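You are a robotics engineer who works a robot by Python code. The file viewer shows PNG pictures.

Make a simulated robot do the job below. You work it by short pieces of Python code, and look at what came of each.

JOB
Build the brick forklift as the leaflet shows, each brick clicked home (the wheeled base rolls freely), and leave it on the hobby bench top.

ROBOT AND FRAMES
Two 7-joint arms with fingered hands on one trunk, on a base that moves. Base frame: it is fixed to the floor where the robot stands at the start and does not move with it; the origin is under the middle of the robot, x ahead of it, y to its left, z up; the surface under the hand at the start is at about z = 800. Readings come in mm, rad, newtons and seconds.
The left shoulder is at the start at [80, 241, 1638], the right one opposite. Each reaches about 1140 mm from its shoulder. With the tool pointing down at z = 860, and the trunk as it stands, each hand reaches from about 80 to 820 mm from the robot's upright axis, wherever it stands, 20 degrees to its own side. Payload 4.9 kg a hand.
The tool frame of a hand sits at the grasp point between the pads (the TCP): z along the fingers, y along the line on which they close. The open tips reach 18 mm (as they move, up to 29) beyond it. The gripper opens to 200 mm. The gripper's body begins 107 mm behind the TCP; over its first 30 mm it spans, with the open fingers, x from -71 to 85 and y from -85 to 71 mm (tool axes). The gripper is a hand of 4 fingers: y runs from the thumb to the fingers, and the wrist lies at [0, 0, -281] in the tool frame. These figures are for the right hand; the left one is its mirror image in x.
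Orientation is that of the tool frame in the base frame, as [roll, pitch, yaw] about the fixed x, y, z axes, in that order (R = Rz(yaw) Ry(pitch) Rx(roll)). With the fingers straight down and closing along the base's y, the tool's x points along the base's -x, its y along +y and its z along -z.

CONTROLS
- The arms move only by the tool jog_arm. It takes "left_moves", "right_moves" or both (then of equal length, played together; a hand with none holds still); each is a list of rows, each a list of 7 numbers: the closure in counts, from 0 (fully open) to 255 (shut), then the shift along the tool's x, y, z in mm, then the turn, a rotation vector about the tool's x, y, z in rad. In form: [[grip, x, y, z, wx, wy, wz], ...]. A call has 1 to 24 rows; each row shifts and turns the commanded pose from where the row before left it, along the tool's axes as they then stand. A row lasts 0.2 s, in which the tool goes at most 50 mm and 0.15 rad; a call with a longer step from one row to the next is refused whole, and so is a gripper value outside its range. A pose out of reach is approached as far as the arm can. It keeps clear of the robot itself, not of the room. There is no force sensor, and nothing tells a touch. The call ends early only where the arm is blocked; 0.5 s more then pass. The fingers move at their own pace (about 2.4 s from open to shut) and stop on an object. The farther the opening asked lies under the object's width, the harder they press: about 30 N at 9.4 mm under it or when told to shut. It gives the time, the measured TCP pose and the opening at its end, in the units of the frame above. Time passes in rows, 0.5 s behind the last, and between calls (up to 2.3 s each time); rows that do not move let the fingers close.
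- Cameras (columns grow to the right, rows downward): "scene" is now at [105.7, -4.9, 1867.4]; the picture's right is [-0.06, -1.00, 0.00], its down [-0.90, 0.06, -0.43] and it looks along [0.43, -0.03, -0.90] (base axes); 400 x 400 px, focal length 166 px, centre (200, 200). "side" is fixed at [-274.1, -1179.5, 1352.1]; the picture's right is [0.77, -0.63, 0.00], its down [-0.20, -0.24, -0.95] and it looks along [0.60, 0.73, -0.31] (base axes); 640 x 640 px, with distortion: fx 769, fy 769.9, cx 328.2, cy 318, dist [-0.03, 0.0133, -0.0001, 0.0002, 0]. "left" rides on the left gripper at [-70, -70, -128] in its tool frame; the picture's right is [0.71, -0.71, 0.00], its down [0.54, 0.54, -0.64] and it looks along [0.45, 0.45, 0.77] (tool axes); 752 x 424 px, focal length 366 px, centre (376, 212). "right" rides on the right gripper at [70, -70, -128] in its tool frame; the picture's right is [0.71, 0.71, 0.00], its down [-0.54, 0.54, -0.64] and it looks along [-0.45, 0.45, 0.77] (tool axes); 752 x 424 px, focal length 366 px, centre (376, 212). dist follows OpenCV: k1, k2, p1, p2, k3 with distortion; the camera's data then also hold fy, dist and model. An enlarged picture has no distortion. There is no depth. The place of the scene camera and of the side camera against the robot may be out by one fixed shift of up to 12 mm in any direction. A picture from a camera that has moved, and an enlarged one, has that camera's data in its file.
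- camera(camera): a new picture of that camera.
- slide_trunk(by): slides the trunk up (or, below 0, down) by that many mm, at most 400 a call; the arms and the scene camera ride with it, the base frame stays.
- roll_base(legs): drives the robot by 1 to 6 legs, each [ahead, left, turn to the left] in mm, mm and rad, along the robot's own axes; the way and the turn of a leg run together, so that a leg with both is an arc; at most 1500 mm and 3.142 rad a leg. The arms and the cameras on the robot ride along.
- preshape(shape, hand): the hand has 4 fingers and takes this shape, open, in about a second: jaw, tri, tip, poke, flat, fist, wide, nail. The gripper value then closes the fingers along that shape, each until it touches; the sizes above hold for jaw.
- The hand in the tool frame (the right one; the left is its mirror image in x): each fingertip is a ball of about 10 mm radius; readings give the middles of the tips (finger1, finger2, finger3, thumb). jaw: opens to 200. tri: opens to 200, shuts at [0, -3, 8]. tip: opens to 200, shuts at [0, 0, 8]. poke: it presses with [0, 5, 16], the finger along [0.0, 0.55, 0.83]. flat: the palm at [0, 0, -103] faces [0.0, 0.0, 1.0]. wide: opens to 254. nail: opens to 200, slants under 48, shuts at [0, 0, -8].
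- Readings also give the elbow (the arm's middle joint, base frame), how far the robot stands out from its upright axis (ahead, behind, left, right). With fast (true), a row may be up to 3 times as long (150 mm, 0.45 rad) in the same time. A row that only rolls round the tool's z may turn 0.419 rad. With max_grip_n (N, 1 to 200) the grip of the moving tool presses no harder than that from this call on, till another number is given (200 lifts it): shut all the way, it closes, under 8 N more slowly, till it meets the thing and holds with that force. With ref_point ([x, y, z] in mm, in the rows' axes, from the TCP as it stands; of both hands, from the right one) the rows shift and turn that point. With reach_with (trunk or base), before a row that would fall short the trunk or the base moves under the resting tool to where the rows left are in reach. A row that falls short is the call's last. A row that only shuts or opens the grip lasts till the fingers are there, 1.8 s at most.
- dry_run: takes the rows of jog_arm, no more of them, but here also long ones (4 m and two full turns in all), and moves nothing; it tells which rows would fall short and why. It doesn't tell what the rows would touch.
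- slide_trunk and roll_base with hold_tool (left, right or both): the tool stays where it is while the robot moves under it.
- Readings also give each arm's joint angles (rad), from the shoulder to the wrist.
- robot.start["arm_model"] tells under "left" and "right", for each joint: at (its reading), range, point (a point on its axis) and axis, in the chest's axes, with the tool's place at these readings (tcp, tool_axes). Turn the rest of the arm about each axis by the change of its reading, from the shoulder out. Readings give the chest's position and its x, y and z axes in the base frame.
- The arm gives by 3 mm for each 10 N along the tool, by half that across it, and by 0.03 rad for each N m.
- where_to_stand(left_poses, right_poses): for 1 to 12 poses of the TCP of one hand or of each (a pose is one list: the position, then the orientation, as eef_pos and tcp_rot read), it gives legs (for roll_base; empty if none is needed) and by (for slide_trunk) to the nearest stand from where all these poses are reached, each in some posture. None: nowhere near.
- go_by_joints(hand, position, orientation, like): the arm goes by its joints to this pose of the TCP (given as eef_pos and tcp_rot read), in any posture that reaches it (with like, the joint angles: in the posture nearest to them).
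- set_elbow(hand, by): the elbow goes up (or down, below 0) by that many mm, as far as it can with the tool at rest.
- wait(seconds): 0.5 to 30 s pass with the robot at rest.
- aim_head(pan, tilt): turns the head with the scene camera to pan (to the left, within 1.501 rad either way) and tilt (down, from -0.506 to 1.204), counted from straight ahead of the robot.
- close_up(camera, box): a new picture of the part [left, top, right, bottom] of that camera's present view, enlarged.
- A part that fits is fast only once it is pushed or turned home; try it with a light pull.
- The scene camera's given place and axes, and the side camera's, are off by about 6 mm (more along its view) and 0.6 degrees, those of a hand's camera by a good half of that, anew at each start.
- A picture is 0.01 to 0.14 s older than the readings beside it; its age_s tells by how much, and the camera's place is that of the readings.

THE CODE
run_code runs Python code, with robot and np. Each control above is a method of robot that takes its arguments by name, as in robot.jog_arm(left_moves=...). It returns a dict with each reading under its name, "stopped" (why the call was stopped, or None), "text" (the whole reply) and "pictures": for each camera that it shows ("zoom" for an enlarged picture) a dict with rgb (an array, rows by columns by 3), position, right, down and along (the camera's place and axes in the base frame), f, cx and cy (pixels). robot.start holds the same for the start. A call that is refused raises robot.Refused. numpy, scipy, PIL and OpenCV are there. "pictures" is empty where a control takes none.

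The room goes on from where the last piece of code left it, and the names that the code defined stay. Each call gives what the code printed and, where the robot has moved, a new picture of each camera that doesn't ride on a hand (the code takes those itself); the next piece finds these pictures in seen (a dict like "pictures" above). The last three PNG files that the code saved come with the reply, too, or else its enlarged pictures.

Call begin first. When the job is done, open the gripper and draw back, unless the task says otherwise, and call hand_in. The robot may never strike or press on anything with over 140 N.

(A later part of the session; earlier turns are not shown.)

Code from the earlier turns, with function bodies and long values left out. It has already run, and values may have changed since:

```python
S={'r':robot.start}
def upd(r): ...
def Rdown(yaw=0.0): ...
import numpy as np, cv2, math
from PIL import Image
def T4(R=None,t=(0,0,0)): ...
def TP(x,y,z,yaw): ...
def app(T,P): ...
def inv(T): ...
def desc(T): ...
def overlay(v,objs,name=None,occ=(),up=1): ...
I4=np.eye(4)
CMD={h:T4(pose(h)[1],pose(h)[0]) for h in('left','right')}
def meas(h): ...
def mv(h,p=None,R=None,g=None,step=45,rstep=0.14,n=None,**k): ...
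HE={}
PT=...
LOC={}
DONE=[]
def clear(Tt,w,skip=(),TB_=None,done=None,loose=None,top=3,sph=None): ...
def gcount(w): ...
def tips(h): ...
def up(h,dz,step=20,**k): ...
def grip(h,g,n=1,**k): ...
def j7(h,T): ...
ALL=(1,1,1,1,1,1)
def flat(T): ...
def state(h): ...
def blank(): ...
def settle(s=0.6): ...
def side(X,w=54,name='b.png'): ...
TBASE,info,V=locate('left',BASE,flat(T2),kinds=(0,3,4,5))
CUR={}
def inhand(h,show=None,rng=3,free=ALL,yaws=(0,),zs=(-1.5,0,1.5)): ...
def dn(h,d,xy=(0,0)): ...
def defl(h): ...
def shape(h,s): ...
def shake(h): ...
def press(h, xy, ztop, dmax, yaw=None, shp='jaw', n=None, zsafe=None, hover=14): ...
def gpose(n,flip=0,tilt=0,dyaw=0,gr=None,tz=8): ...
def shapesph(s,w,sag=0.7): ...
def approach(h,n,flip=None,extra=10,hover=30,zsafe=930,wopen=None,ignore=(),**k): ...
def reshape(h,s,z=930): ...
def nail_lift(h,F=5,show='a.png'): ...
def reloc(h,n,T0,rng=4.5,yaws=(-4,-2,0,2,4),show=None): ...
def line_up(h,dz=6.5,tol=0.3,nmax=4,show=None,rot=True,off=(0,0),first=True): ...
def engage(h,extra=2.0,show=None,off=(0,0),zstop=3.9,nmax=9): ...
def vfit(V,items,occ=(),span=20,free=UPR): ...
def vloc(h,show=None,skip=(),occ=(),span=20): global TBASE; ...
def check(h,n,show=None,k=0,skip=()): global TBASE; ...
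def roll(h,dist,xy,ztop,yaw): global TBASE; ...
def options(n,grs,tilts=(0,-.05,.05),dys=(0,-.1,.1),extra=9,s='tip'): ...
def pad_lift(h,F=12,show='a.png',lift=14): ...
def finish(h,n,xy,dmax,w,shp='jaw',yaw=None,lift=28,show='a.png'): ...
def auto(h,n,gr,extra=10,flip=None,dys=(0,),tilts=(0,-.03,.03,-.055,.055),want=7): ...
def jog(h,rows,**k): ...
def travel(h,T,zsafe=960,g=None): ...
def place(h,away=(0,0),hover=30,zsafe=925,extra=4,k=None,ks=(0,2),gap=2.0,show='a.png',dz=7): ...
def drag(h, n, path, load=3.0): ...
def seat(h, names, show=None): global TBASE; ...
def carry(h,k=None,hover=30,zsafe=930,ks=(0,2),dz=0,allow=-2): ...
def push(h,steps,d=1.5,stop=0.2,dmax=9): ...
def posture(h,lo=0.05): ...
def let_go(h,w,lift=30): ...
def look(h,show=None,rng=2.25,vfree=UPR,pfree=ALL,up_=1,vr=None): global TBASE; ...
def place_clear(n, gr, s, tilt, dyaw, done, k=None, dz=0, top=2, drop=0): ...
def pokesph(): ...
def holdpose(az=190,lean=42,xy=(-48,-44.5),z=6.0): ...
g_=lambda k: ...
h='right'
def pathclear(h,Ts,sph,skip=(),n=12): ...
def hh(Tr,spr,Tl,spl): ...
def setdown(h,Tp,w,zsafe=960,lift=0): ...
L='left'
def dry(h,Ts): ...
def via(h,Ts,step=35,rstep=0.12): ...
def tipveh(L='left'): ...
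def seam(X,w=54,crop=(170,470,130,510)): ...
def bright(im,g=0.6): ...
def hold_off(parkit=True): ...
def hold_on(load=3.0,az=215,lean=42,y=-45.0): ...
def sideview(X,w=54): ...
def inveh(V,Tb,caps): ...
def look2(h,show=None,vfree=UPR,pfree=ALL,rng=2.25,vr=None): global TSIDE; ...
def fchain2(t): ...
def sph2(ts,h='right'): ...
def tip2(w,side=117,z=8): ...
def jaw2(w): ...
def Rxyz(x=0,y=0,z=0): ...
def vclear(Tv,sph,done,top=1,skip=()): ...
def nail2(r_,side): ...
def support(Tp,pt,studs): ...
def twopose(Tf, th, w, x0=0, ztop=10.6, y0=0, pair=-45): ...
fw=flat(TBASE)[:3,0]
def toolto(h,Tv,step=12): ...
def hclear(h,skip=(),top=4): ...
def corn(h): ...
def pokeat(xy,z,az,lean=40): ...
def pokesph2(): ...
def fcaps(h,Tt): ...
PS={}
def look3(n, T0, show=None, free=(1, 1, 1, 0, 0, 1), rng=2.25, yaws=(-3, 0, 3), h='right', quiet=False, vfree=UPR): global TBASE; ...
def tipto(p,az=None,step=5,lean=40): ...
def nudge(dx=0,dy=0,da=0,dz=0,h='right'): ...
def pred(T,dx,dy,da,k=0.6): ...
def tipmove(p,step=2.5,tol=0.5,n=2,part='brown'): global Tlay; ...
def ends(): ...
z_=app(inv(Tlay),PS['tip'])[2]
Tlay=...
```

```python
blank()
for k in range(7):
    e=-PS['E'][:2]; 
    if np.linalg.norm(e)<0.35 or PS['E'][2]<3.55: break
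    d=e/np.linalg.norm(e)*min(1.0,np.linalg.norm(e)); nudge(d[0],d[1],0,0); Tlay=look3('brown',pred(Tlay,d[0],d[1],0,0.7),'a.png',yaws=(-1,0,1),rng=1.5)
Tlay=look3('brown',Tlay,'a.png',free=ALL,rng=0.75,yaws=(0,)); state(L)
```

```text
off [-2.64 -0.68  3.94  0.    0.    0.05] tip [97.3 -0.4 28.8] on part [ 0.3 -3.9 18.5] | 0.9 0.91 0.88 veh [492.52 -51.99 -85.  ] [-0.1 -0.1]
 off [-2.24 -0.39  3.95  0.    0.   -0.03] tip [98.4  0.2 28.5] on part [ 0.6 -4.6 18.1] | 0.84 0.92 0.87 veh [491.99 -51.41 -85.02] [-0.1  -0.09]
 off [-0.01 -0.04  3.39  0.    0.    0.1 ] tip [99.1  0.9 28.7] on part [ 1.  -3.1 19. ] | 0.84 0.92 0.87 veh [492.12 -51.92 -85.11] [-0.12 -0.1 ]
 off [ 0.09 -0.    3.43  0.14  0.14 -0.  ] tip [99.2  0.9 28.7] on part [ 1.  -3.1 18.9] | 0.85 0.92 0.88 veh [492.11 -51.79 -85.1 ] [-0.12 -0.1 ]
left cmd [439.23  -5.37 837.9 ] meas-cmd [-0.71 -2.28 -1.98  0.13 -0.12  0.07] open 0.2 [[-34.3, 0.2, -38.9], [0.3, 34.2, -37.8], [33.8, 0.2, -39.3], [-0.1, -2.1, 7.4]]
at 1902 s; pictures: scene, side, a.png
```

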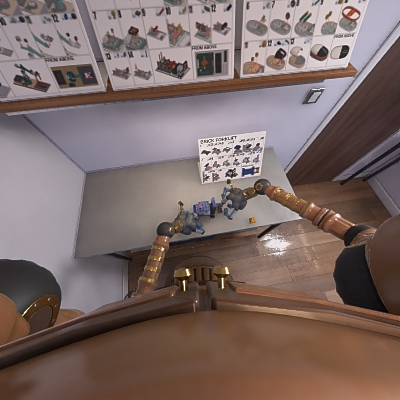

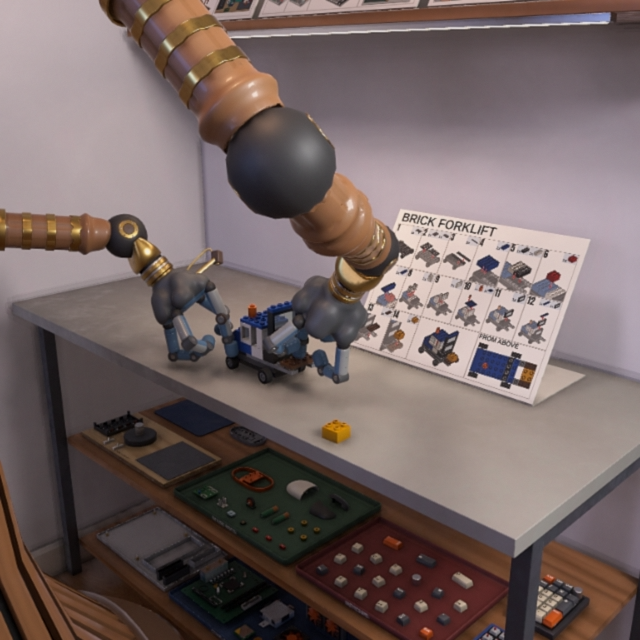

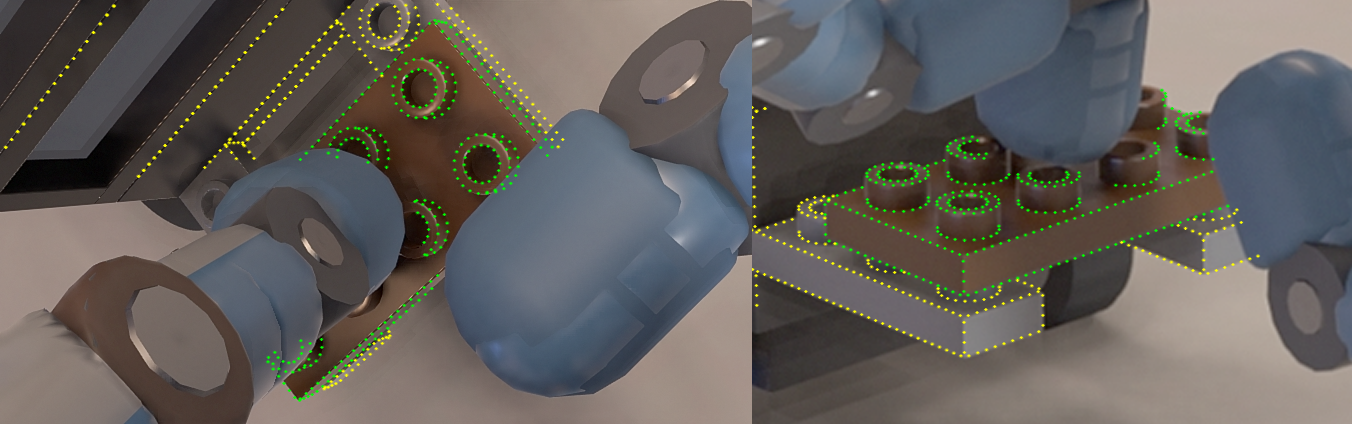

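```python
blank()
up(h,4,step=1.5); settle(); TB_=TBASE.copy()
print('thumb',tipveh()); up(L,-2,step=1); settle(); print('thumb',tipveh(),round(defl(L),1)); TBASE=TB_
Tlay=look3('brown',Tlay); tipmove(app(Tlay,[0,-0.5,20.5]),step=1.5,n=3,tol=0.4)
zt=PS['tip'][2]; cum=0
for k in range(9):
    s=1.5+(0.5 if k==0 else 0); nudge(0,0,0,-s); cum+=s
    Tlay=look3('brown',T4(None,(0,0,-0.3))@Tlay,'a.png',free=ALL,rng=0.75,yaws=(0,),vfree=ALL); load=cum-(zt-PS['tip'][2]); print('   load',round(load,1),'veh pitch',desc(TBASE)[3:5])
    if load>6.5 or abs(desc(TBASE)[4])>1.5: break
```

```text
thumb (array([-47.5, -45.2,   3.7]), 0.85)
thumb (array([-46.7, -44.5,   3.8]), 0.85) 4.3
 off [ 0.05 -0.04  3.42  0.14  0.14 -0.05] tip [98.7  0.6 31.9] on part [ 0.7 -2.6 22.1] | 0.85 0.92 0.86 veh [492.01 -51.66 -85.  ] [-0.1 -0.1]
 off [ 0.08 -0.04  3.44  0.14  0.14 -0.01] tip [96.9 -0.3 29.8] on part [-0.2 -0.8 19.9] | 0.8 0.91 0.85 veh [492.44 -52.02 -85.08] [-0.1 -0.1]
 off [ 0.01 -0.02  3.19  0.11 -0.99 -0.03] tip [96.8 -0.1 27.9] on part [-0.  -1.1 18.2] | 0.97 0.91 0.88 veh [492.63 -51.97 -85.  ] [-0.11 -0.09]
   load 0.1 veh pitch [ 0.17 -0.18]
 off [ 0.02  0.    2.97  0.1  -2.26 -0.05] tip [96.9 -0.1 27.5] on part [-0.1 -1.6 18.1] | 0.97 0.91 0.87 veh [492.51 -51.63 -84.99] [-0.11 -0.09]
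   load 1.2 veh pitch [ 0.17 -0.13]
 off [ 0.18 -0.    2.58  0.11 -4.24 -0.11] tip [97.2 -0.1 26.7] on part [-0.1 -2.3 17.5] | 0.96 0.91 0.85 veh [492.01 -51.34 -85.04] [-0.1  -0.08]
   load 1.9 veh pitch [ 0.18 -0.13]
 off [ 0.2   0.04  2.16 -0.09 -6.51 -0.14] tip [96.5  0.2 25.9] on part [ 0.2 -2.3 17.2] | 0.96 0.92 0.9 veh [491.7  -51.63 -85.01] [-0.11 -0.08]
   load 2.6 veh pitch [ 0.13 -0.08]
 off [ 0.21  0.01  1.89  0.03 -7.36 -0.15] tip [96.6  0.1 25.4] on part [ 0.1 -2.6 16.9] | 0.97 0.91 0.91 veh [491.57 -52.32 -85.  ] [-0.13 -0.07]
   load 3.6 veh pitch [ 0.18 -0.16]
 off [ 0.24  0.01  1.81  0.06 -7.16 -0.15] tip [96.5  0.2 25.4] on part [ 0.2 -2.4 17. ] | 0.97 0.91 0.89 veh [491.79 -51.49 -85.  ] [-0.12 -0.07]
   load 5.1 veh pitch [ 0.18 -0.15]
 off [ 0.16  0.06  0.68 -0.   -3.36 -0.03] tip [95.9  0.4 24.8] on part [ 0.3 -0.7 17.7] | 0.96 0.91 0.85 veh [492.68 -52.37 -85.  ] [-0.13 -0.07]
   load 6.0 veh pitch [ 0.17 -0.15]
 off [ 0.22 -0.   -0.21 -0.07 -0.14 -0.03] tip [97.3  0.2 24.4] on part [ 0.2 -1.1 18.2] | 0.96 0.91 0.86 veh [491.83 -51.43 -84.88] [-0.12 -0.07]
   load 7.1 veh pitch [ 0.21 -0.14]
at 1921 s; pictures: scene, side, a.png
```

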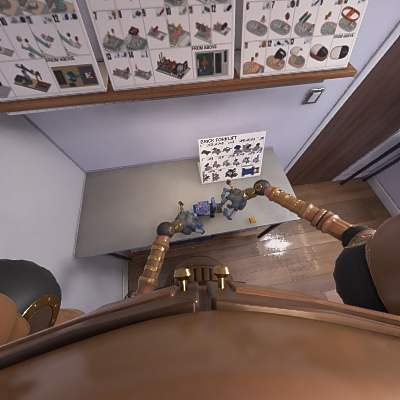

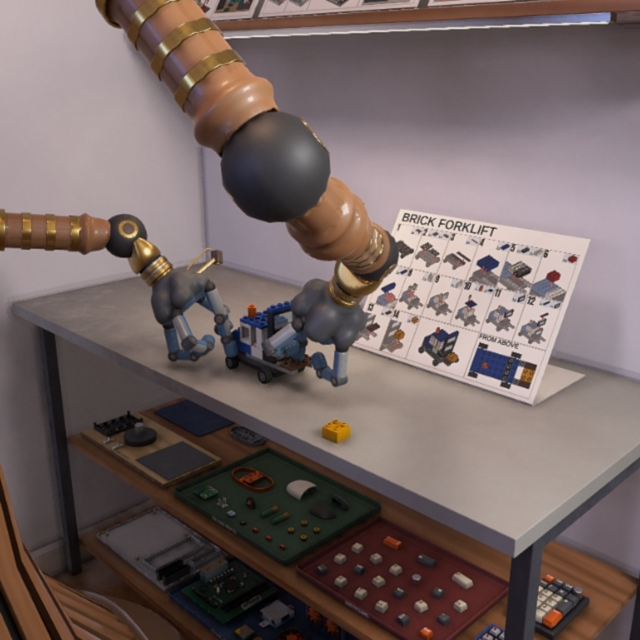

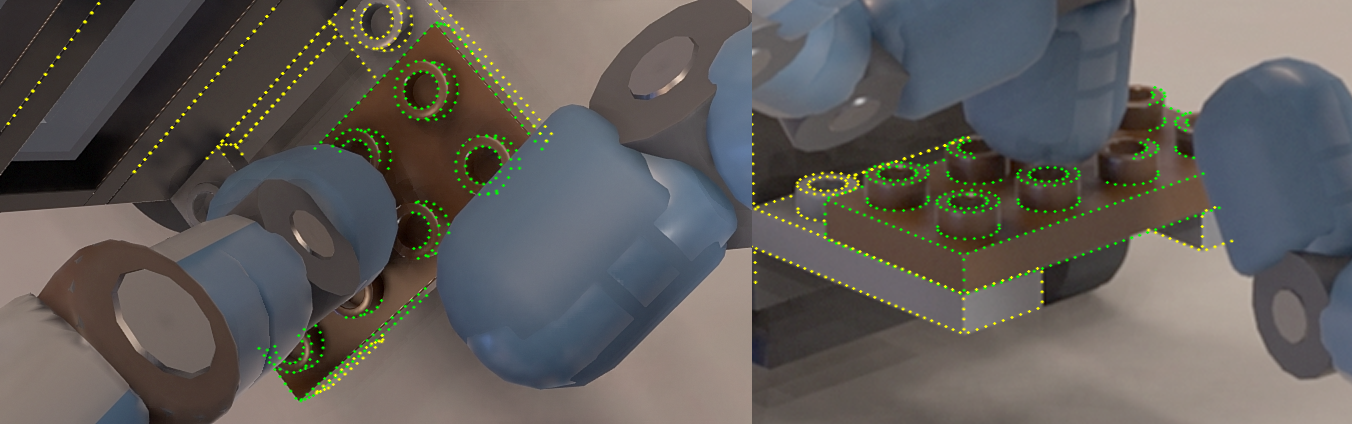

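```python
blank()
nudge(0,0,0,-1.0); up(h,9,step=1.5); up(h,14,step=3); settle()
Tlay=look3('brown',Tlay,None,free=ALL,rng=0.75,yaws=(0,))
up(L,2,step=1); settle()
DONE.append('brown')
via(h,[T4(None,fw*45+[0,0,30])@CMD[h]],step=15)
seat(h,['brown','g1','g2','p14'],show='a.png')
Image.fromarray(bright(side([500,-125,860],w=54,name=None)['rgb'])).save('b.png')
```

```text
off [ 0.36  0.05 -0.2  -0.02 -0.14 -0.07] tip [97.2 -0.5 38.5] on part [-0.6 -0.9 32.3] | 0.86 0.91 0.87 veh [491.69 -51.13 -84.67] [-0.1  -0.11]
 seat [('brown', -0.11, 0.01, 0.93), ('g1', -1.15, 0.33, 0.84), ('g2', -1.12, 0.37, 0.95), ('p14', -0.01, 0.05, 0.96)] | veh [491.22 -52.02 832.7    0.17  -0.31 -84.51] 0.94
at 1930 s; pictures: scene, side, a.png, b.png
```

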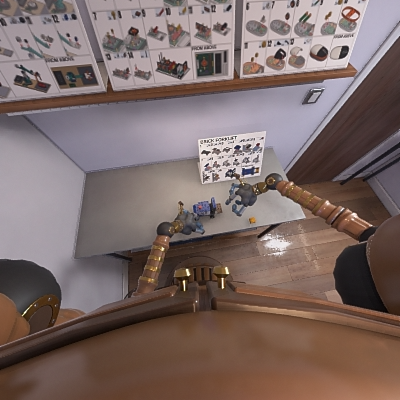

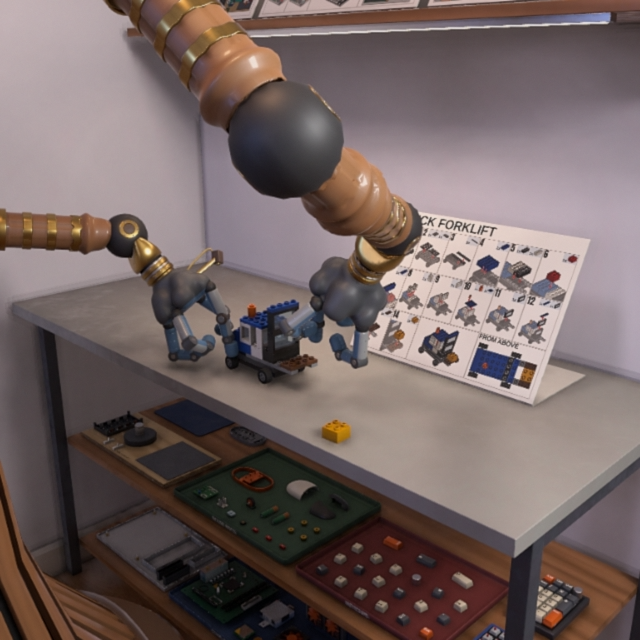

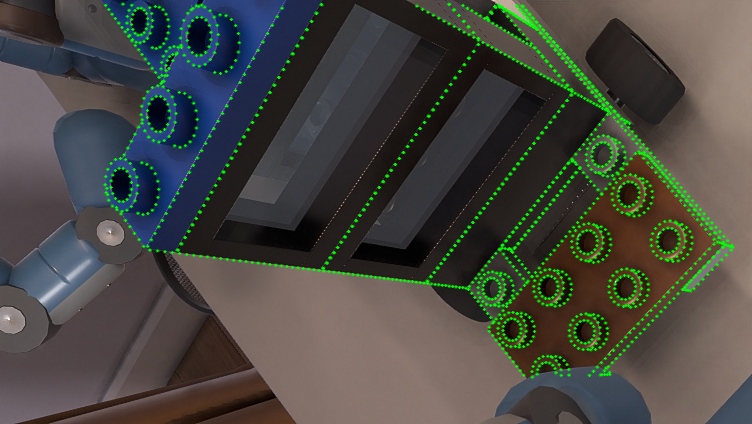

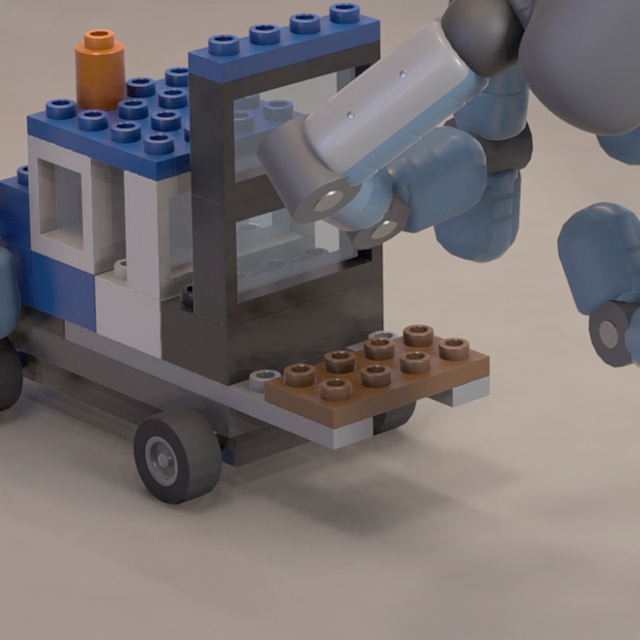

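```python
blank()
print([ (j.get('range')) for j in robot.start['arm_model']['right']['joints']] if 'joints' in robot.start['arm_model']['right'] else robot.start['arm_model']['right'].keys())
def ytool(phi,th,cx,cy,dz=4.2,hc=14.5): 
    R=Rdown(np.radians(180-phi))@Rxyz(y=-th); return T4(R,np.array([cx,cy,12.8+dz+hc])-8*R[:,2])
for th in (0,0.15,0.3):
  for phi in (24,27,30,33):
    out=[]
    for cx,cy in ((96,0),(99,0),(100,2),(100,-2),(102,0)):
        Tv=ytool(phi,th,cx,cy); out.append(min(vclear(Tv,s_,DONE,skip=('brown','g1','g2'))[0][::-1] for s_ in (tip2(32),tip2(44,145))))
    print(th,phi,out)
Tv=ytool(28,0.3,100,0); Tw=flat(TBASE)@Tv; print(vclear(Tv,tip2(32),DONE,top=6),j7(h,Tw),'hands',hh(Tw,tip2(44,145),meas(L),pokesph()),'cam',app(Tv,HE[h][:3,3]).round())
```

```text
dict_keys(['at', 'range', 'point', 'axis', 'slides', 'tcp', 'tool_axes'])
0 24 [(-1.6, 'V.roof'), (-1.6, 'V.roof'), (0.4, 'V.roof'), (-3.6, 'V.roof'), (-1.6, 'V.roof')]
0 27 [(1.7, 'V.k1'), (3.1, 'V.roof'), (4.0, 'V.k1'), (1.3, 'V.roof'), (3.1, 'V.roof')]
0 30 [(-0.7, 'V.k1'), (1.7, 'V.k1'), (1.6, 'V.k1'), (3.7, 'V.k1'), (4.2, 'V.k1')]
0 33 [(-3.1, 'V.k1'), (-0.7, 'V.k1'), (-0.9, 'V.k1'), (1.3, 'V.k1'), (1.8, 'V.k1')]
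0.15 24 [(-0.6, 'V.roof'), (-0.6, 'V.roof'), (1.4, 'V.roof'), (-2.6, 'V.roof'), (-0.6, 'V.roof')]
0.15 27 [(3.4, 'V.k1'), (3.8, 'V.roof'), (4.2, 'V.p14'), (2.1, 'V.roof'), (2.3, 'V.p14')]
0.15 30 [(1.1, 'V.k1'), (3.7, 'V.k1'), (3.7, 'V.k1'), (2.6, 'V.p14'), (1.6, 'V.p14')]
0.15 33 [(-1.2, 'V.k1'), (1.3, 'V.k1'), (1.3, 'V.k1'), (2.1, 'V.p14'), (1.9, 'V.p14')]
0.3 24 [(-0.3, 'V.roof'), (-0.3, 'V.roof'), (1.6, 'V.roof'), (-2.2, 'V.roof'), (-0.3, 'V.roof')]
0.3 27 [(4.5, 'V.k1'), (2.6, 'V.p14'), (2.2, 'V.p14'), (1.4, 'V.p14'), (0.4, 'V.p14')]
0.3 30 [(2.5, 'V.k1'), (1.9, 'V.p14'), (1.8, 'V.p14'), (0.7, 'V.p14'), (-0.3, 'V.p14')]
0.3 33 [(0.3, 'V.k1'), (1.7, 'V.p14'), (2.2, 'V.p14'), (0.2, 'V.p14'), (0.0, 'V.p14')]
[('V.p14', 1.6), ('V.brown', 3.0), ('V.k2', 6.1), ('V.roof', 6.2), ('V.wa', 7.9), ('V.k1', 8.2)] 2.543185970147165 hands 97.7 cam [231.  11. 144.]
at 1930 s; pictures: a.png
```

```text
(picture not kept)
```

```python
blank()
print(robot.start['arm_model']['right']['range'])
B=T4(Rdown(-1.2),(470,-330,990)); print(pathclear(h,[T4(None,fw*40+[0,0,50])@CMD[h],B],pokesph()))
via(h,[T4(None,fw*40+[0,0,50])@CMD[h],B]); shape(h,'tip'); grip(h,gcount(45),2)
LOC['yellow']=TP(420.3,-350.1,800,np.radians(10.2))
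kw=dict(gr=('y',(0,0,15.0)),tilt=-0.05,dyaw=np.radians(-14))
Gp,w=gpose('yellow',0,**kw); print(desc(LOC['yellow']@Gp),j7(h,LOC['yellow']@Gp),clear(LOC['yellow']@Gp,0,('yellow',),sph=tip2(34)))
Tv=TP(101,0,12.8+4.2,np.radians(180-15))@Gp; print(desc(Tv),vclear(Tv,tip2(32),DONE,top=4),vclear(Tv,tip2(44,145),DONE,top=4))
W=T4(None,(0,0,150))@LOC['yellow']@Gp; print(pathclear(h,[W],tip2(45,145)))
via(h,[W]); posture(h)
V=approach(h,'yellow',flip=0,zsafe=900,wopen=45,**kw)
overlay(V,[([(PT['yellow'],I4)],V.tool@CUR[h]['H'])],'a.png'); state(h)
```

```text
[[-1.8675, 1.8675], [-1.15192, 2.16421], [-2.56563, 2.56563], [0.03491, 2.56563], [-2.86234, 2.86234], [-2.00713, 2.00713], [-3.00197, 3.00197]]
('V.brown', 51.1)
[ 419.9  -350.07  822.99 -180.      2.86  176.2 ] 1.8149909622092881 [('table', -1.6), ('V.brown', 118.0), ('V.g1', 119.2)]
[101.35  -0.19  39.99 180.     2.86 -29.  ] [('V.brown', 3.5), ('V.k1', 4.9), ('V.p14', 5.5), ('V.roof', 6.0)] [('V.brown', 3.5), ('V.k1', 5.2), ('V.k2', 9.4), ('V.p14', 9.7)]
('V.p14', 96.4)
 joints [1.237, 1.484, -2.391, 2.213, 0.871, -0.995, -0.271] -> [1.36, 1.36, -2.304, 2.211, 0.862, -1.136, -0.41]
yellow flip 0 j7 1.81 clear [('table', 1.8), ('V.brown', 112.1), ('V.g1', 113.5)]
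 seen [ 419.72 -350.13  799.2     0.      0.     10.  ] {'n': 289, 'inl': 0.98, 'rms': 0.4}
 err [-0.23  0.06  0.23 -0.09  0.35  0.  ] {'n': 331, 'inl': 0.95, 'rms': 0.45}
right cmd [ 419.58 -351.47  822.94] meas-cmd [ 0.56  0.03 -0.49  0.04  0.06 -0.18] open 44.8 [[145.9, -0.4, -13.7], [0.2, 31.5, 8.0], [-145.9, 0.0, -13.3], [-0.2, -32.0, 8.0]]
at 1951 s; pictures: scene, side, a.png
```

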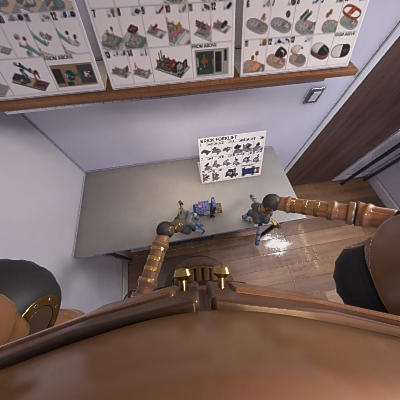

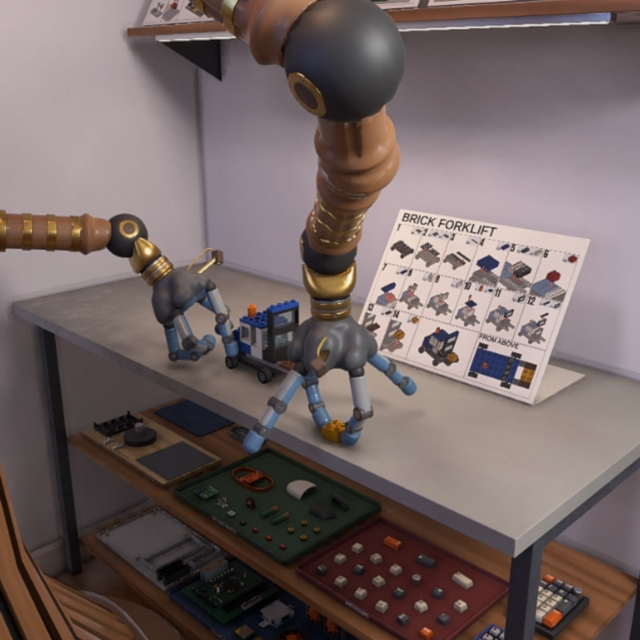

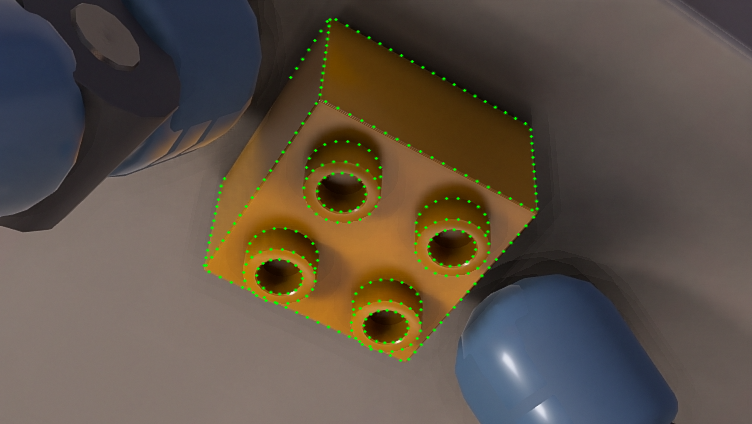

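```python
blank()
T=pad_lift(h,F=8,lift=10)
mv(h,CMD[h][:3,3]+[70,0,8],step=12); settle(2); inhand(h,yaws=(-.05,0,.05)); shake(h); settle(2); inhand(h,'a.png',yaws=(-.05,0,.05)); state(h)
```

```text
right cmd [ 419.58 -351.47  822.94] meas-cmd [ 0.55 -0.07 -0.49  0.04  0.06 -0.18] open 29.5 [[116.4, 0.2, 6.0], [0.4, 24.4, 7.7], [-116.6, -0.6, 6.7], [-0.6, -22.7, 7.6]]
 in hand [-0.43  0.41 -0.69  0.07  0.29  2.6 ] world [ 420.47 -350.04  801.81   -0.03   -0.05    7.38] {'n': 296, 'inl': 0.89, 'rms': 0.49}
 in hand [-0.41  0.41 -0.7   0.08  0.32  2.57] world [ 421.07 -348.83  810.12    0.02   -0.05    7.39] {'n': 296, 'inl': 0.91, 'rms': 0.48}
right cmd [ 419.58 -351.47  832.94] meas-cmd [-0.14  1.3   1.45  0.04  0.06 -0.18] open 29.5 [[115.9, -0.1, 5.5], [0.4, 24.4, 7.7], [-116.6, -0.6, 6.7], [-0.6, -22.7, 7.6]]
 in hand [-0.27  0.32 -0.63 -0.56  0.6   1.71] world [ 490.27 -351.33  817.52    0.76    0.03    8.31] {'n': 294, 'inl': 0.9, 'rms': 0.5}
 in hand [-0.43  0.72 -0.73  0.05  0.27  2.57] world [ 491.17 -350.65  818.49    0.14   -0.12    7.45] {'n': 297, 'inl': 0.9, 'rms': 0.5}
right cmd [ 489.58 -351.47  840.94] meas-cmd [-0.54 -1.29 -0.43 -0.21  0.   -0.24] open 30.0 [[115.9, -0.1, 5.5], [-0.3, 24.0, 8.5], [-116.6, -0.6, 6.7], [-0.6, -22.7, 7.6]]
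at 1964 s; pictures: scene, side, a.png
```

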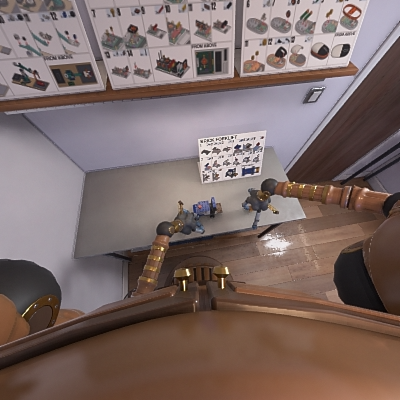

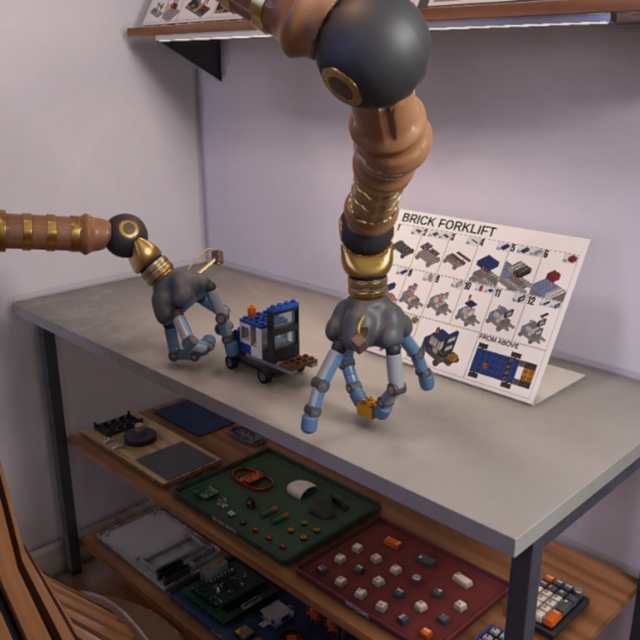

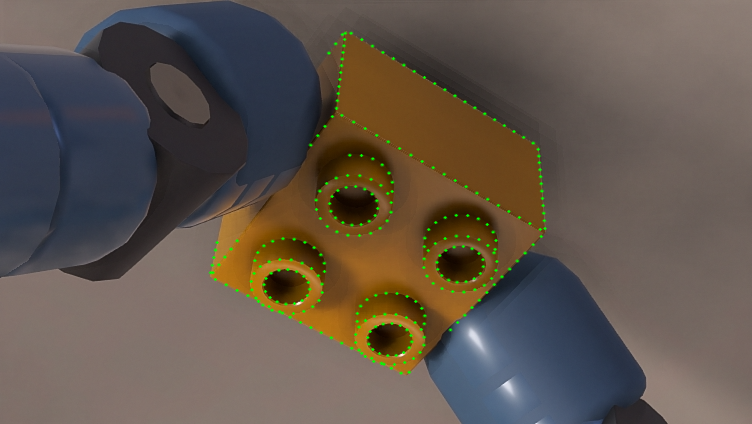

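```python
blank()
c=CUR[h]; spy=sph2(tips(h)); spo=tip2(44,145)
best=[]
for yw in (-16,-17.5,-19,-20.5):
  for cx in (100,102):
    for cy in (-1.5,0,1.5):
        Tv=TP(cx,cy,17.0,np.radians(180+yw))@inv(c['H']); best.append((min(vclear(Tv,s_,DONE,skip=('brown',))[0][::-1] for s_ in (spy,spo)),yw,cx,cy))
print(sorted(best)[::-1][:6])
yw,cx,cy=-17.5,102,0
TvY=TP(cx,cy,17.0,np.radians(180+yw))@inv(c['H'])
for d in ((1,0,0),(0,0,1),(1,0,1),(0.5,0,1),(0.3,0.1,1)):
    d=np.array(d)/np.linalg.norm(d); print(d.round(2),[vclear(T4(None,d*s)@TvY,spy,DONE,skip=('brown',))[0][1] for s in (0,5,10,20,30,45,60,80,100,130)])
```

```text
[((4.7, 'V.k1'), -17.5, 100, -1.5), ((4.6, 'V.k1'), -16, 100, 1.5), ((4.4, 'V.p14'), -16, 102, 1.5), ((4.3, 'V.p14'), -17.5, 102, 1.5), ((4.2, 'V.roof'), -16, 100, 0), ((4.1, 'V.k1'), -19, 102, 1.5)]
[1. 0. 0.] [3.7, 0.0, -2.4, -3.8, -3.8, 1.6, 8.9, 17.8, 27.4, 32.6]
[0. 0. 1.] [3.7, 5.9, 5.9, 5.9, 5.9, 5.9, 5.9, 11.3, 23.3, 45.0]
[0.71 0.   0.71] [3.7, 3.2, 2.5, 2.5, 3.5, 4.8, 7.8, 10.7, 13.7, 31.6]
[0.45 0.   0.89] [3.7, 4.6, 5.3, 7.3, 9.0, 11.3, 13.5, 14.7, 19.2, 38.1]
[0.29 0.1  0.95] [3.7, 5.5, 7.2, 10.5, 12.8, 16.3, 20.9, 28.4, 34.1, 53.7]
at 1964 s; pictures: a.png
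```

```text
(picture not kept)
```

```python
blank()
c['k']=0; c['slot']=TP(100.5,0,12.8,np.radians(180-17)); dv=np.array([0.29,0.1,0.95])
TvY=T4(None,(0,0,4.2))@c['slot']@inv(c['H'])
Wf=lambda s: flat(TBASE)@T4(None,dv*s)@TvY
W0=T4(None,(0,0,160))@CMD[h]; W1=T4(None,fw*50)@Wf(150); W2=Wf(130)
print(pathclear(h,[W0,W1,W2,Wf(70)],spy,skip=('yellow',),n=25)); dry(h,[W0,W1,W2,Wf(0)])
via(h,[W0,W1,W2,Wf(70)],step=25); print(S['r']['right_joint angles'],S['r']['right_elbow'])
E=look(h,show='a.png',rng=3,vr=5); print(hclear(h,('yellow',)))
side([500,-130,900],w=90)
```

```text
('table', 15.8)
every row is in reach
right fingertips at the last pose, as now bent (base frame): [[456.0, -259.0, 860.0], [480.0, -143.0, 864.0], [547.0, -46.0, 872.0], [523.0, -162.0, 864.0]]
[0.778, 1.353, -2.269, 1.96, 1.023, -1.0, -1.323] [409.8, -522.3, 1444.1]
 off [20.47  6.97 71.25 -0.29  0.2  -0.14] | veh [492.02 -51.44 832.96 -84.69] 0.93 0.9 516
[('V.p14', 24.9), ('V.k2', 26.0), ('V.roof', 33.7), ('V.w4', 38.1)]
at 1970 s; pictures: scene, side, a.png, b.png
```

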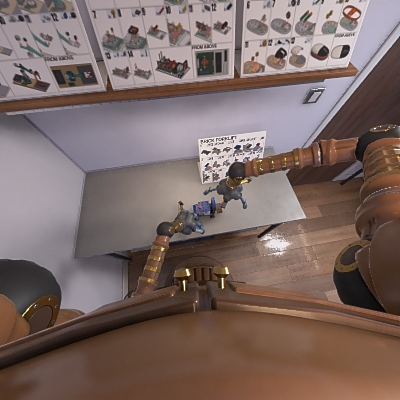

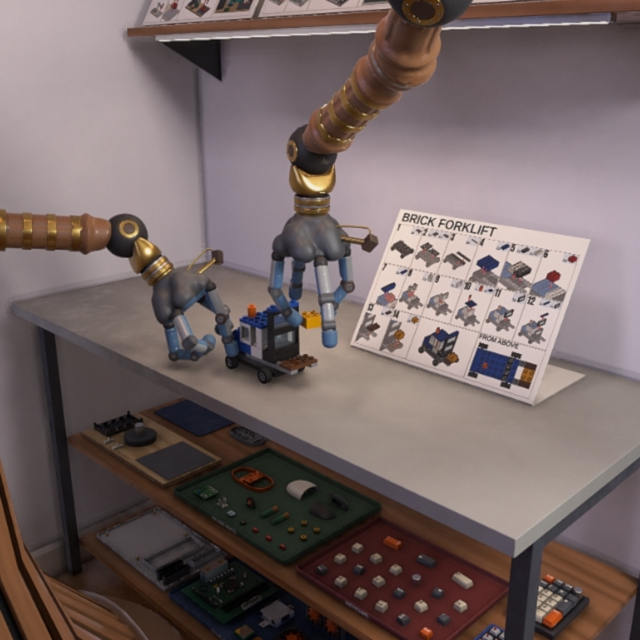

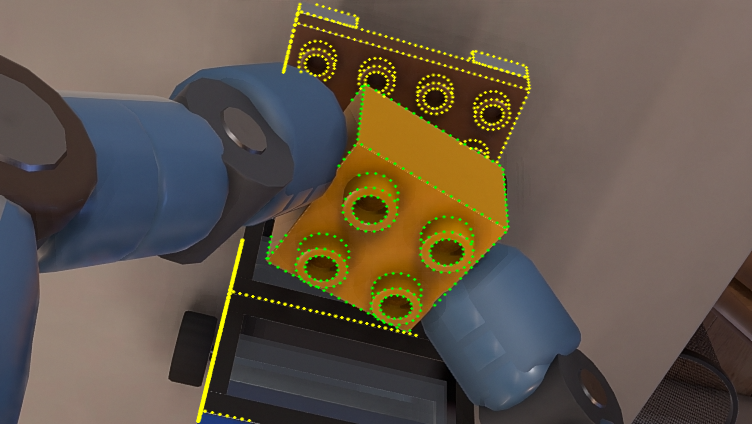

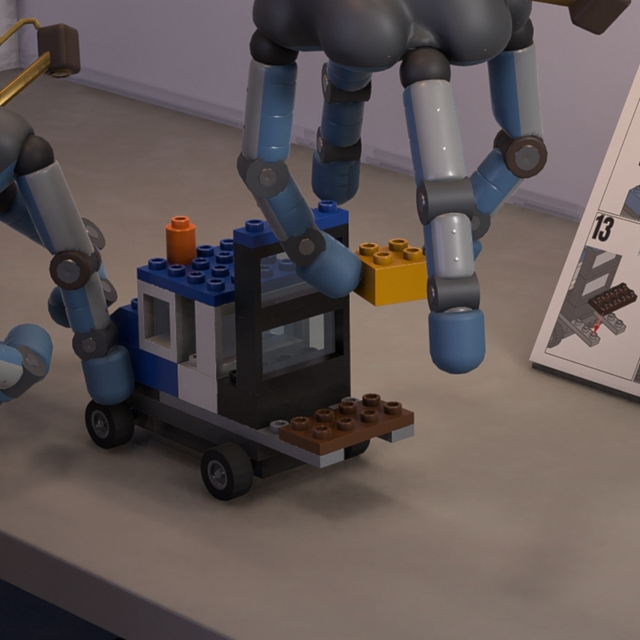

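```python
blank()
for s in (32,14,5):
    toolto(h,T4(None,dv*s)@TvY,step=8 if s>20 else 4); E=look(h,show='a.png',rng=2.25,vr=3.75); print('  ',hclear(h,('yellow','brown'),3),desc(inv(flat(TBASE))@c['tool']))
E=look2(h,'c.png')
side([500,-130,880],w=60)
```

```text
off [10.46  2.6  35.28 -0.16 -0.19  0.71] | veh [491.96 -50.23 833.35 -84.67] 0.94 0.87 193
   [('V.roof', 14.4), ('V.k2', 15.2), ('V.p14', 15.5)] [ 111.45    3.01   70.02 -179.96    2.92  -28.54]
 off [ 4.    2.34 17.16  0.34  0.45  0.6 ] | veh [491.57 -50.12 832.78 -84.65] 0.94 0.92 184
   [('V.k1', 9.0), ('V.k2', 9.0), ('V.p14', 9.7)] [ 105.36    2.48   51.82 -179.75    3.66  -27.99]
 off [ 1.72  0.27  9.67 -0.4   0.08  0.17] | veh [491.95 -50.47 833.11 -84.74] 0.93 0.88 173
   [('V.p14', 6.8), ('V.k1', 6.8), ('V.k2', 7.8)] [102.92   0.69  44.31 179.77   2.98 -28.45]
 off [ 1.71  0.24  9.65 -0.41  0.08  0.15] | veh [491.92 -50.53 833.1  -84.71] 0.92 0.9 173
   two views [ 2.58  0.51 10.54 -0.24 -0.32  0.04] 0.9 0.89
at 1976 s; pictures: scene, side, a.png, c.png, b.png
```

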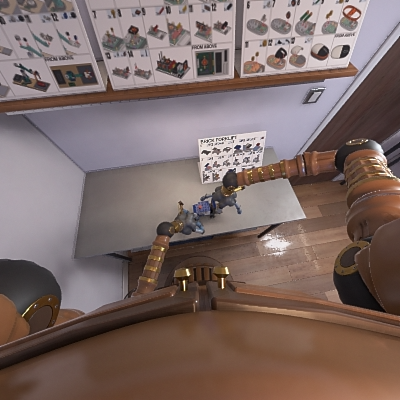

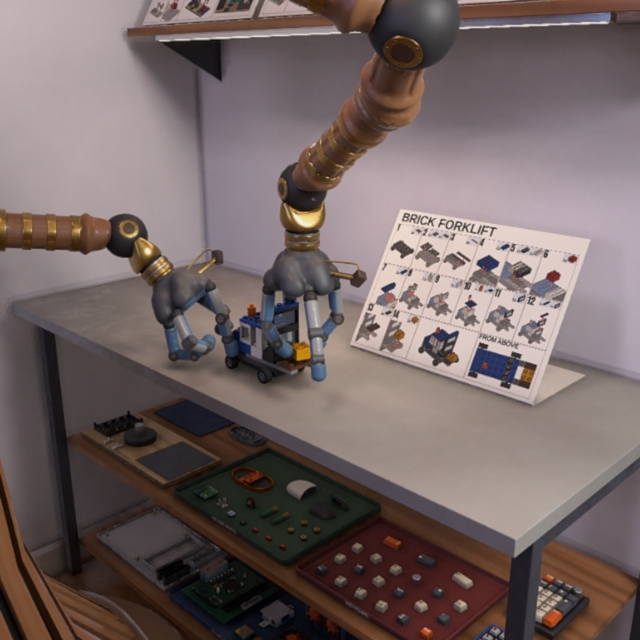

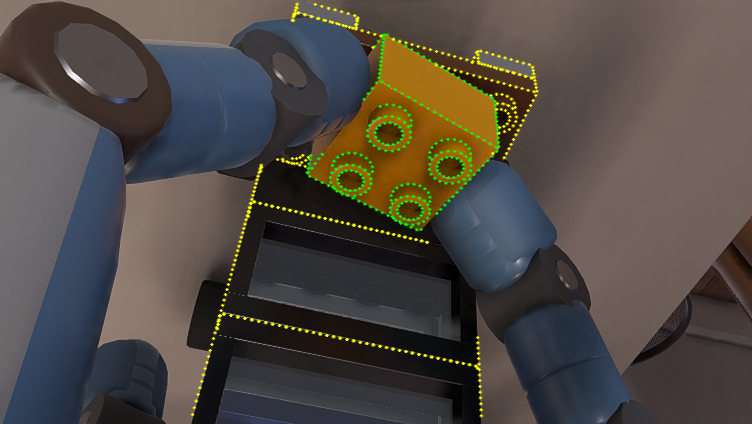

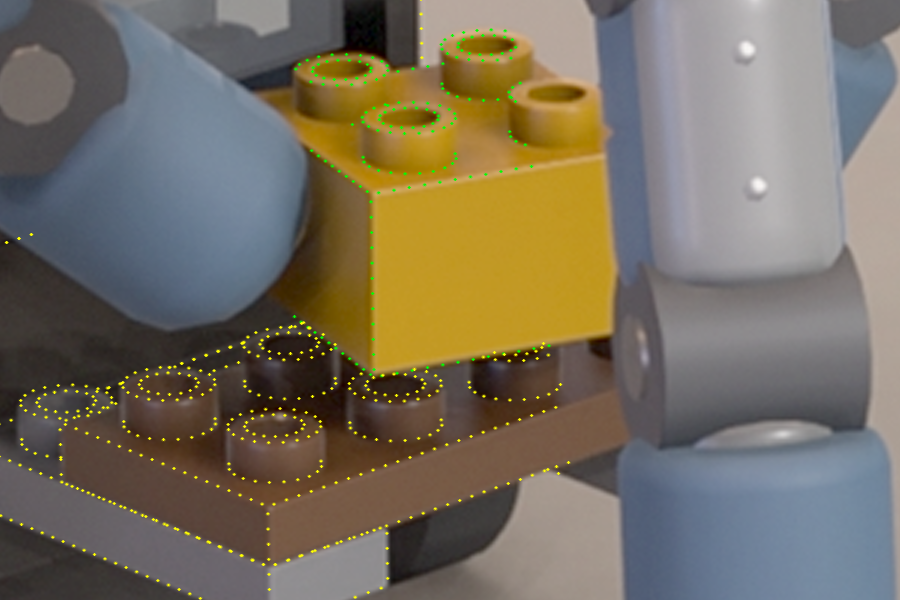

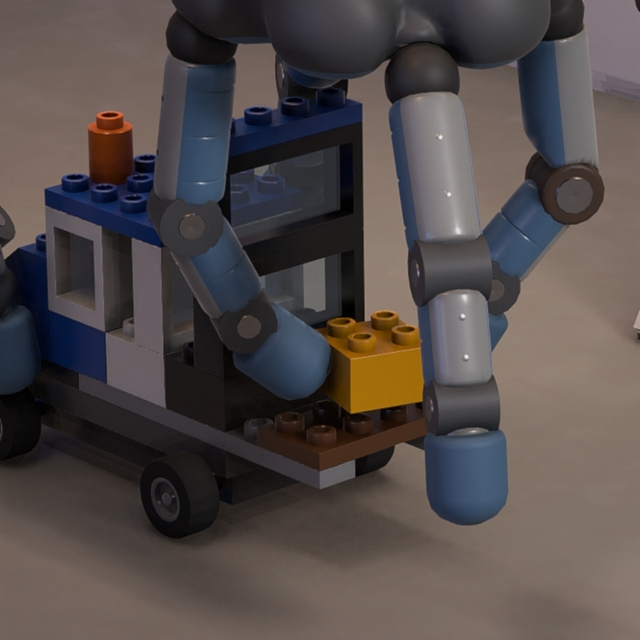

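```python
blank()
dn(h,4.3,(-1.8,-0.3)); E=look2(h); print('  ',hclear(h,('yellow','brown'),2))
for k in range(4):
    d=desc(E)
    if d[2]<4.35: break
    dn(h,min(1.2,d[2]-3.8),(0,0)); E=look2(h); print('  ',hclear(h,('yellow','brown'),2))
Tlay=inv(TBASE)@c['T']; assert desc(E)[2]<4.7
grip(h,gcount(44),2); settle()
E=look2(h); Tlay=inv(TBASE)@c['T']
dw=flat(TBASE)[:3,:3]@dv
via(h,[T4(None,dw*10)@CMD[h]],step=3); via(h,[T4(None,dw*35)@CMD[h]],step=8)
Tlay=look3('yellow',Tlay,'a.png',rng=3,yaws=(-4,-2,0,2,4)); print(desc(Tlay))
```

```text
off [-1.16 -0.08  5.02  1.37 -0.68 -0.57] | veh [492.25 -50.16 832.96 -84.89] 0.92 0.86 180
   two views [-0.26  0.2   5.94  1.53 -1.04 -0.63] 0.91 0.89
   [('V.k1', 4.1), ('V.roof', 5.9)]
 off [-0.27  0.32  5.32  1.37 -0.67 -0.41] | veh [493.04 -49.   832.82 -85.  ] 0.94 0.88 179
   two views [-0.49  0.28  4.96  0.98 -0.37 -0.3 ] 0.91 0.92
   [('V.k1', 4.9), ('V.p14', 6.0)]
 off [-0.41 -0.12  4.66  0.27  0.13 -0.13] | veh [492.62 -49.96 831.3  -85.05] 0.93 0.91 180
   two views [-0.44 -0.15  4.52  0.23 -0.01 -0.07] 0.92 0.89
   [('V.k1', 5.0), ('V.roof', 5.3)]
 off [-0.68  0.01  4.19  0.67  0.72 -0.14] | veh [491.87 -49.9  831.78 -85.06] 0.94 0.92 179
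   two views [-0.71 -0.02  4.05  0.61  0.57 -0.06] 0.9 0.85
   [('V.k1', 4.8), ('V.roof', 5.2)]
 off [-0.65 -0.06  4.18  0.65  0.79 -0.78] | veh [492.45 -49.44 832.09 -85.02] 0.94 0.93 246
   two views [-0.66 -0.09  4.06  0.54  0.66 -0.71] 0.9 0.86
 off [  3.74  -0.03   4.09  -0.32  -0.79 162.09] tip [112.9   4.8  72.1] on part [-10.2  -8.9  55.3] | 0.89 0.92 0.9 veh [492.55 -50.85 -84.81] [ 0.05 -0.01]
[ 99.74  -0.03  16.89  -0.32  -0.79 162.09]
at 1988 s; pictures: scene, side, a.png
```

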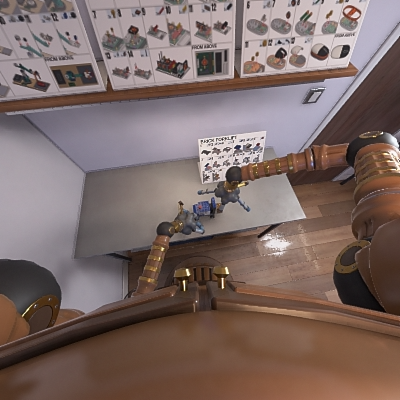

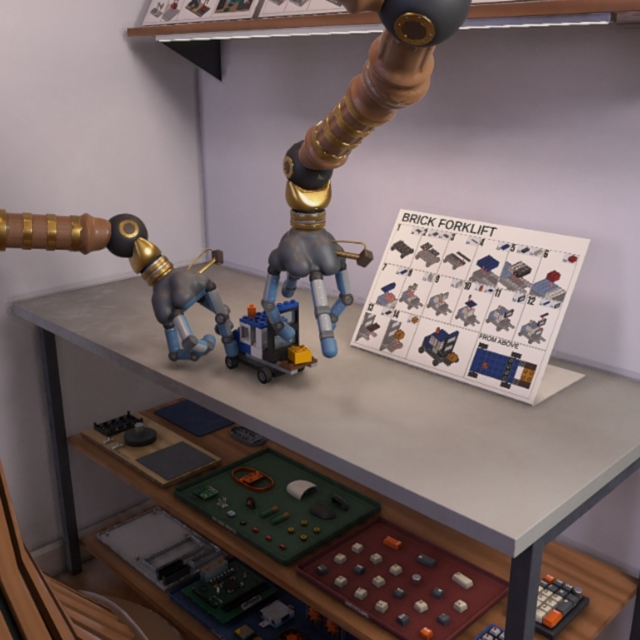

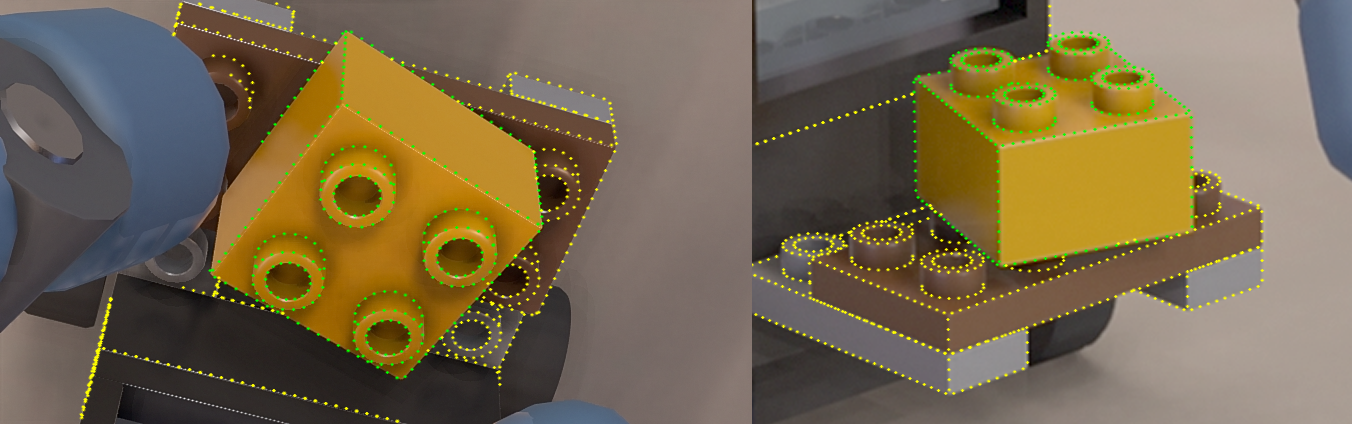

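```python
blank()
Tlay=TP(Tlay[0,3],Tlay[1,3],16.9,math.atan2(Tlay[1,0],Tlay[0,0])-np.pi); LOC['yellow']=TBASE@Tlay
A=T4(None,dw*100)@CMD[h]; B=T4(Rdown(0.0),(500,-270,1010)); C_=T4(Rdown(-1.3),(500,-300,980))
print(pathclear(h,[A,B,C_],tip2(44,145),skip=('yellow',),n=25))
via(h,[A],step=20); via(h,[B,C_]); posture(h)
shape(h,'poke'); grip(h,255,2,max_grip_n=30); settle()
AZ=-5; p0=app(Tlay,[36,11,32]); T1=T4(None,fw*30+[0,0,60])@flat(TBASE)@pokeat(p0[:2],p0[2],AZ); T2=flat(TBASE)@pokeat(p0[:2],p0[2],AZ)
print(pathclear(h,[T1,T2],pokesph()))
via(h,[T1]); print(S['r']['right_elbow'])
if S['r']['right_elbow'][2]<1260: upd(robot.set_elbow(hand=h,by=100)); settle()
via(h,[T2],step=15); print(S['r']['right_elbow'],S['r']['right_joint angles'])
Tlay=look3('yellow',Tlay,'a.png',rng=3)
```

```text
('V.k2', 14.4)
 joints [1.285, 1.093, -2.025, 2.051, 0.935, -1.436, 0.653] -> [1.37, 0.923, -1.946, 2.049, 0.836, -1.588, 0.529]
('yellow', 13.9)
[93.1, -418.9, 1150.0]
[131.9, -523.6, 1219.4] [1.513, 0.728, -2.002, 1.677, 1.354, -1.124, 1.801]
 off [  4.19  -0.33   4.     0.     0.   -17.77] tip [136.    1.1  49.6] on part [33.6 12.2 32.8] | 0.91 0.93 0.89 veh [492.03 -50.49 -84.7 ] [-0.05 -0.1 ]
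at 2009 s; pictures: scene, side, a.png
```

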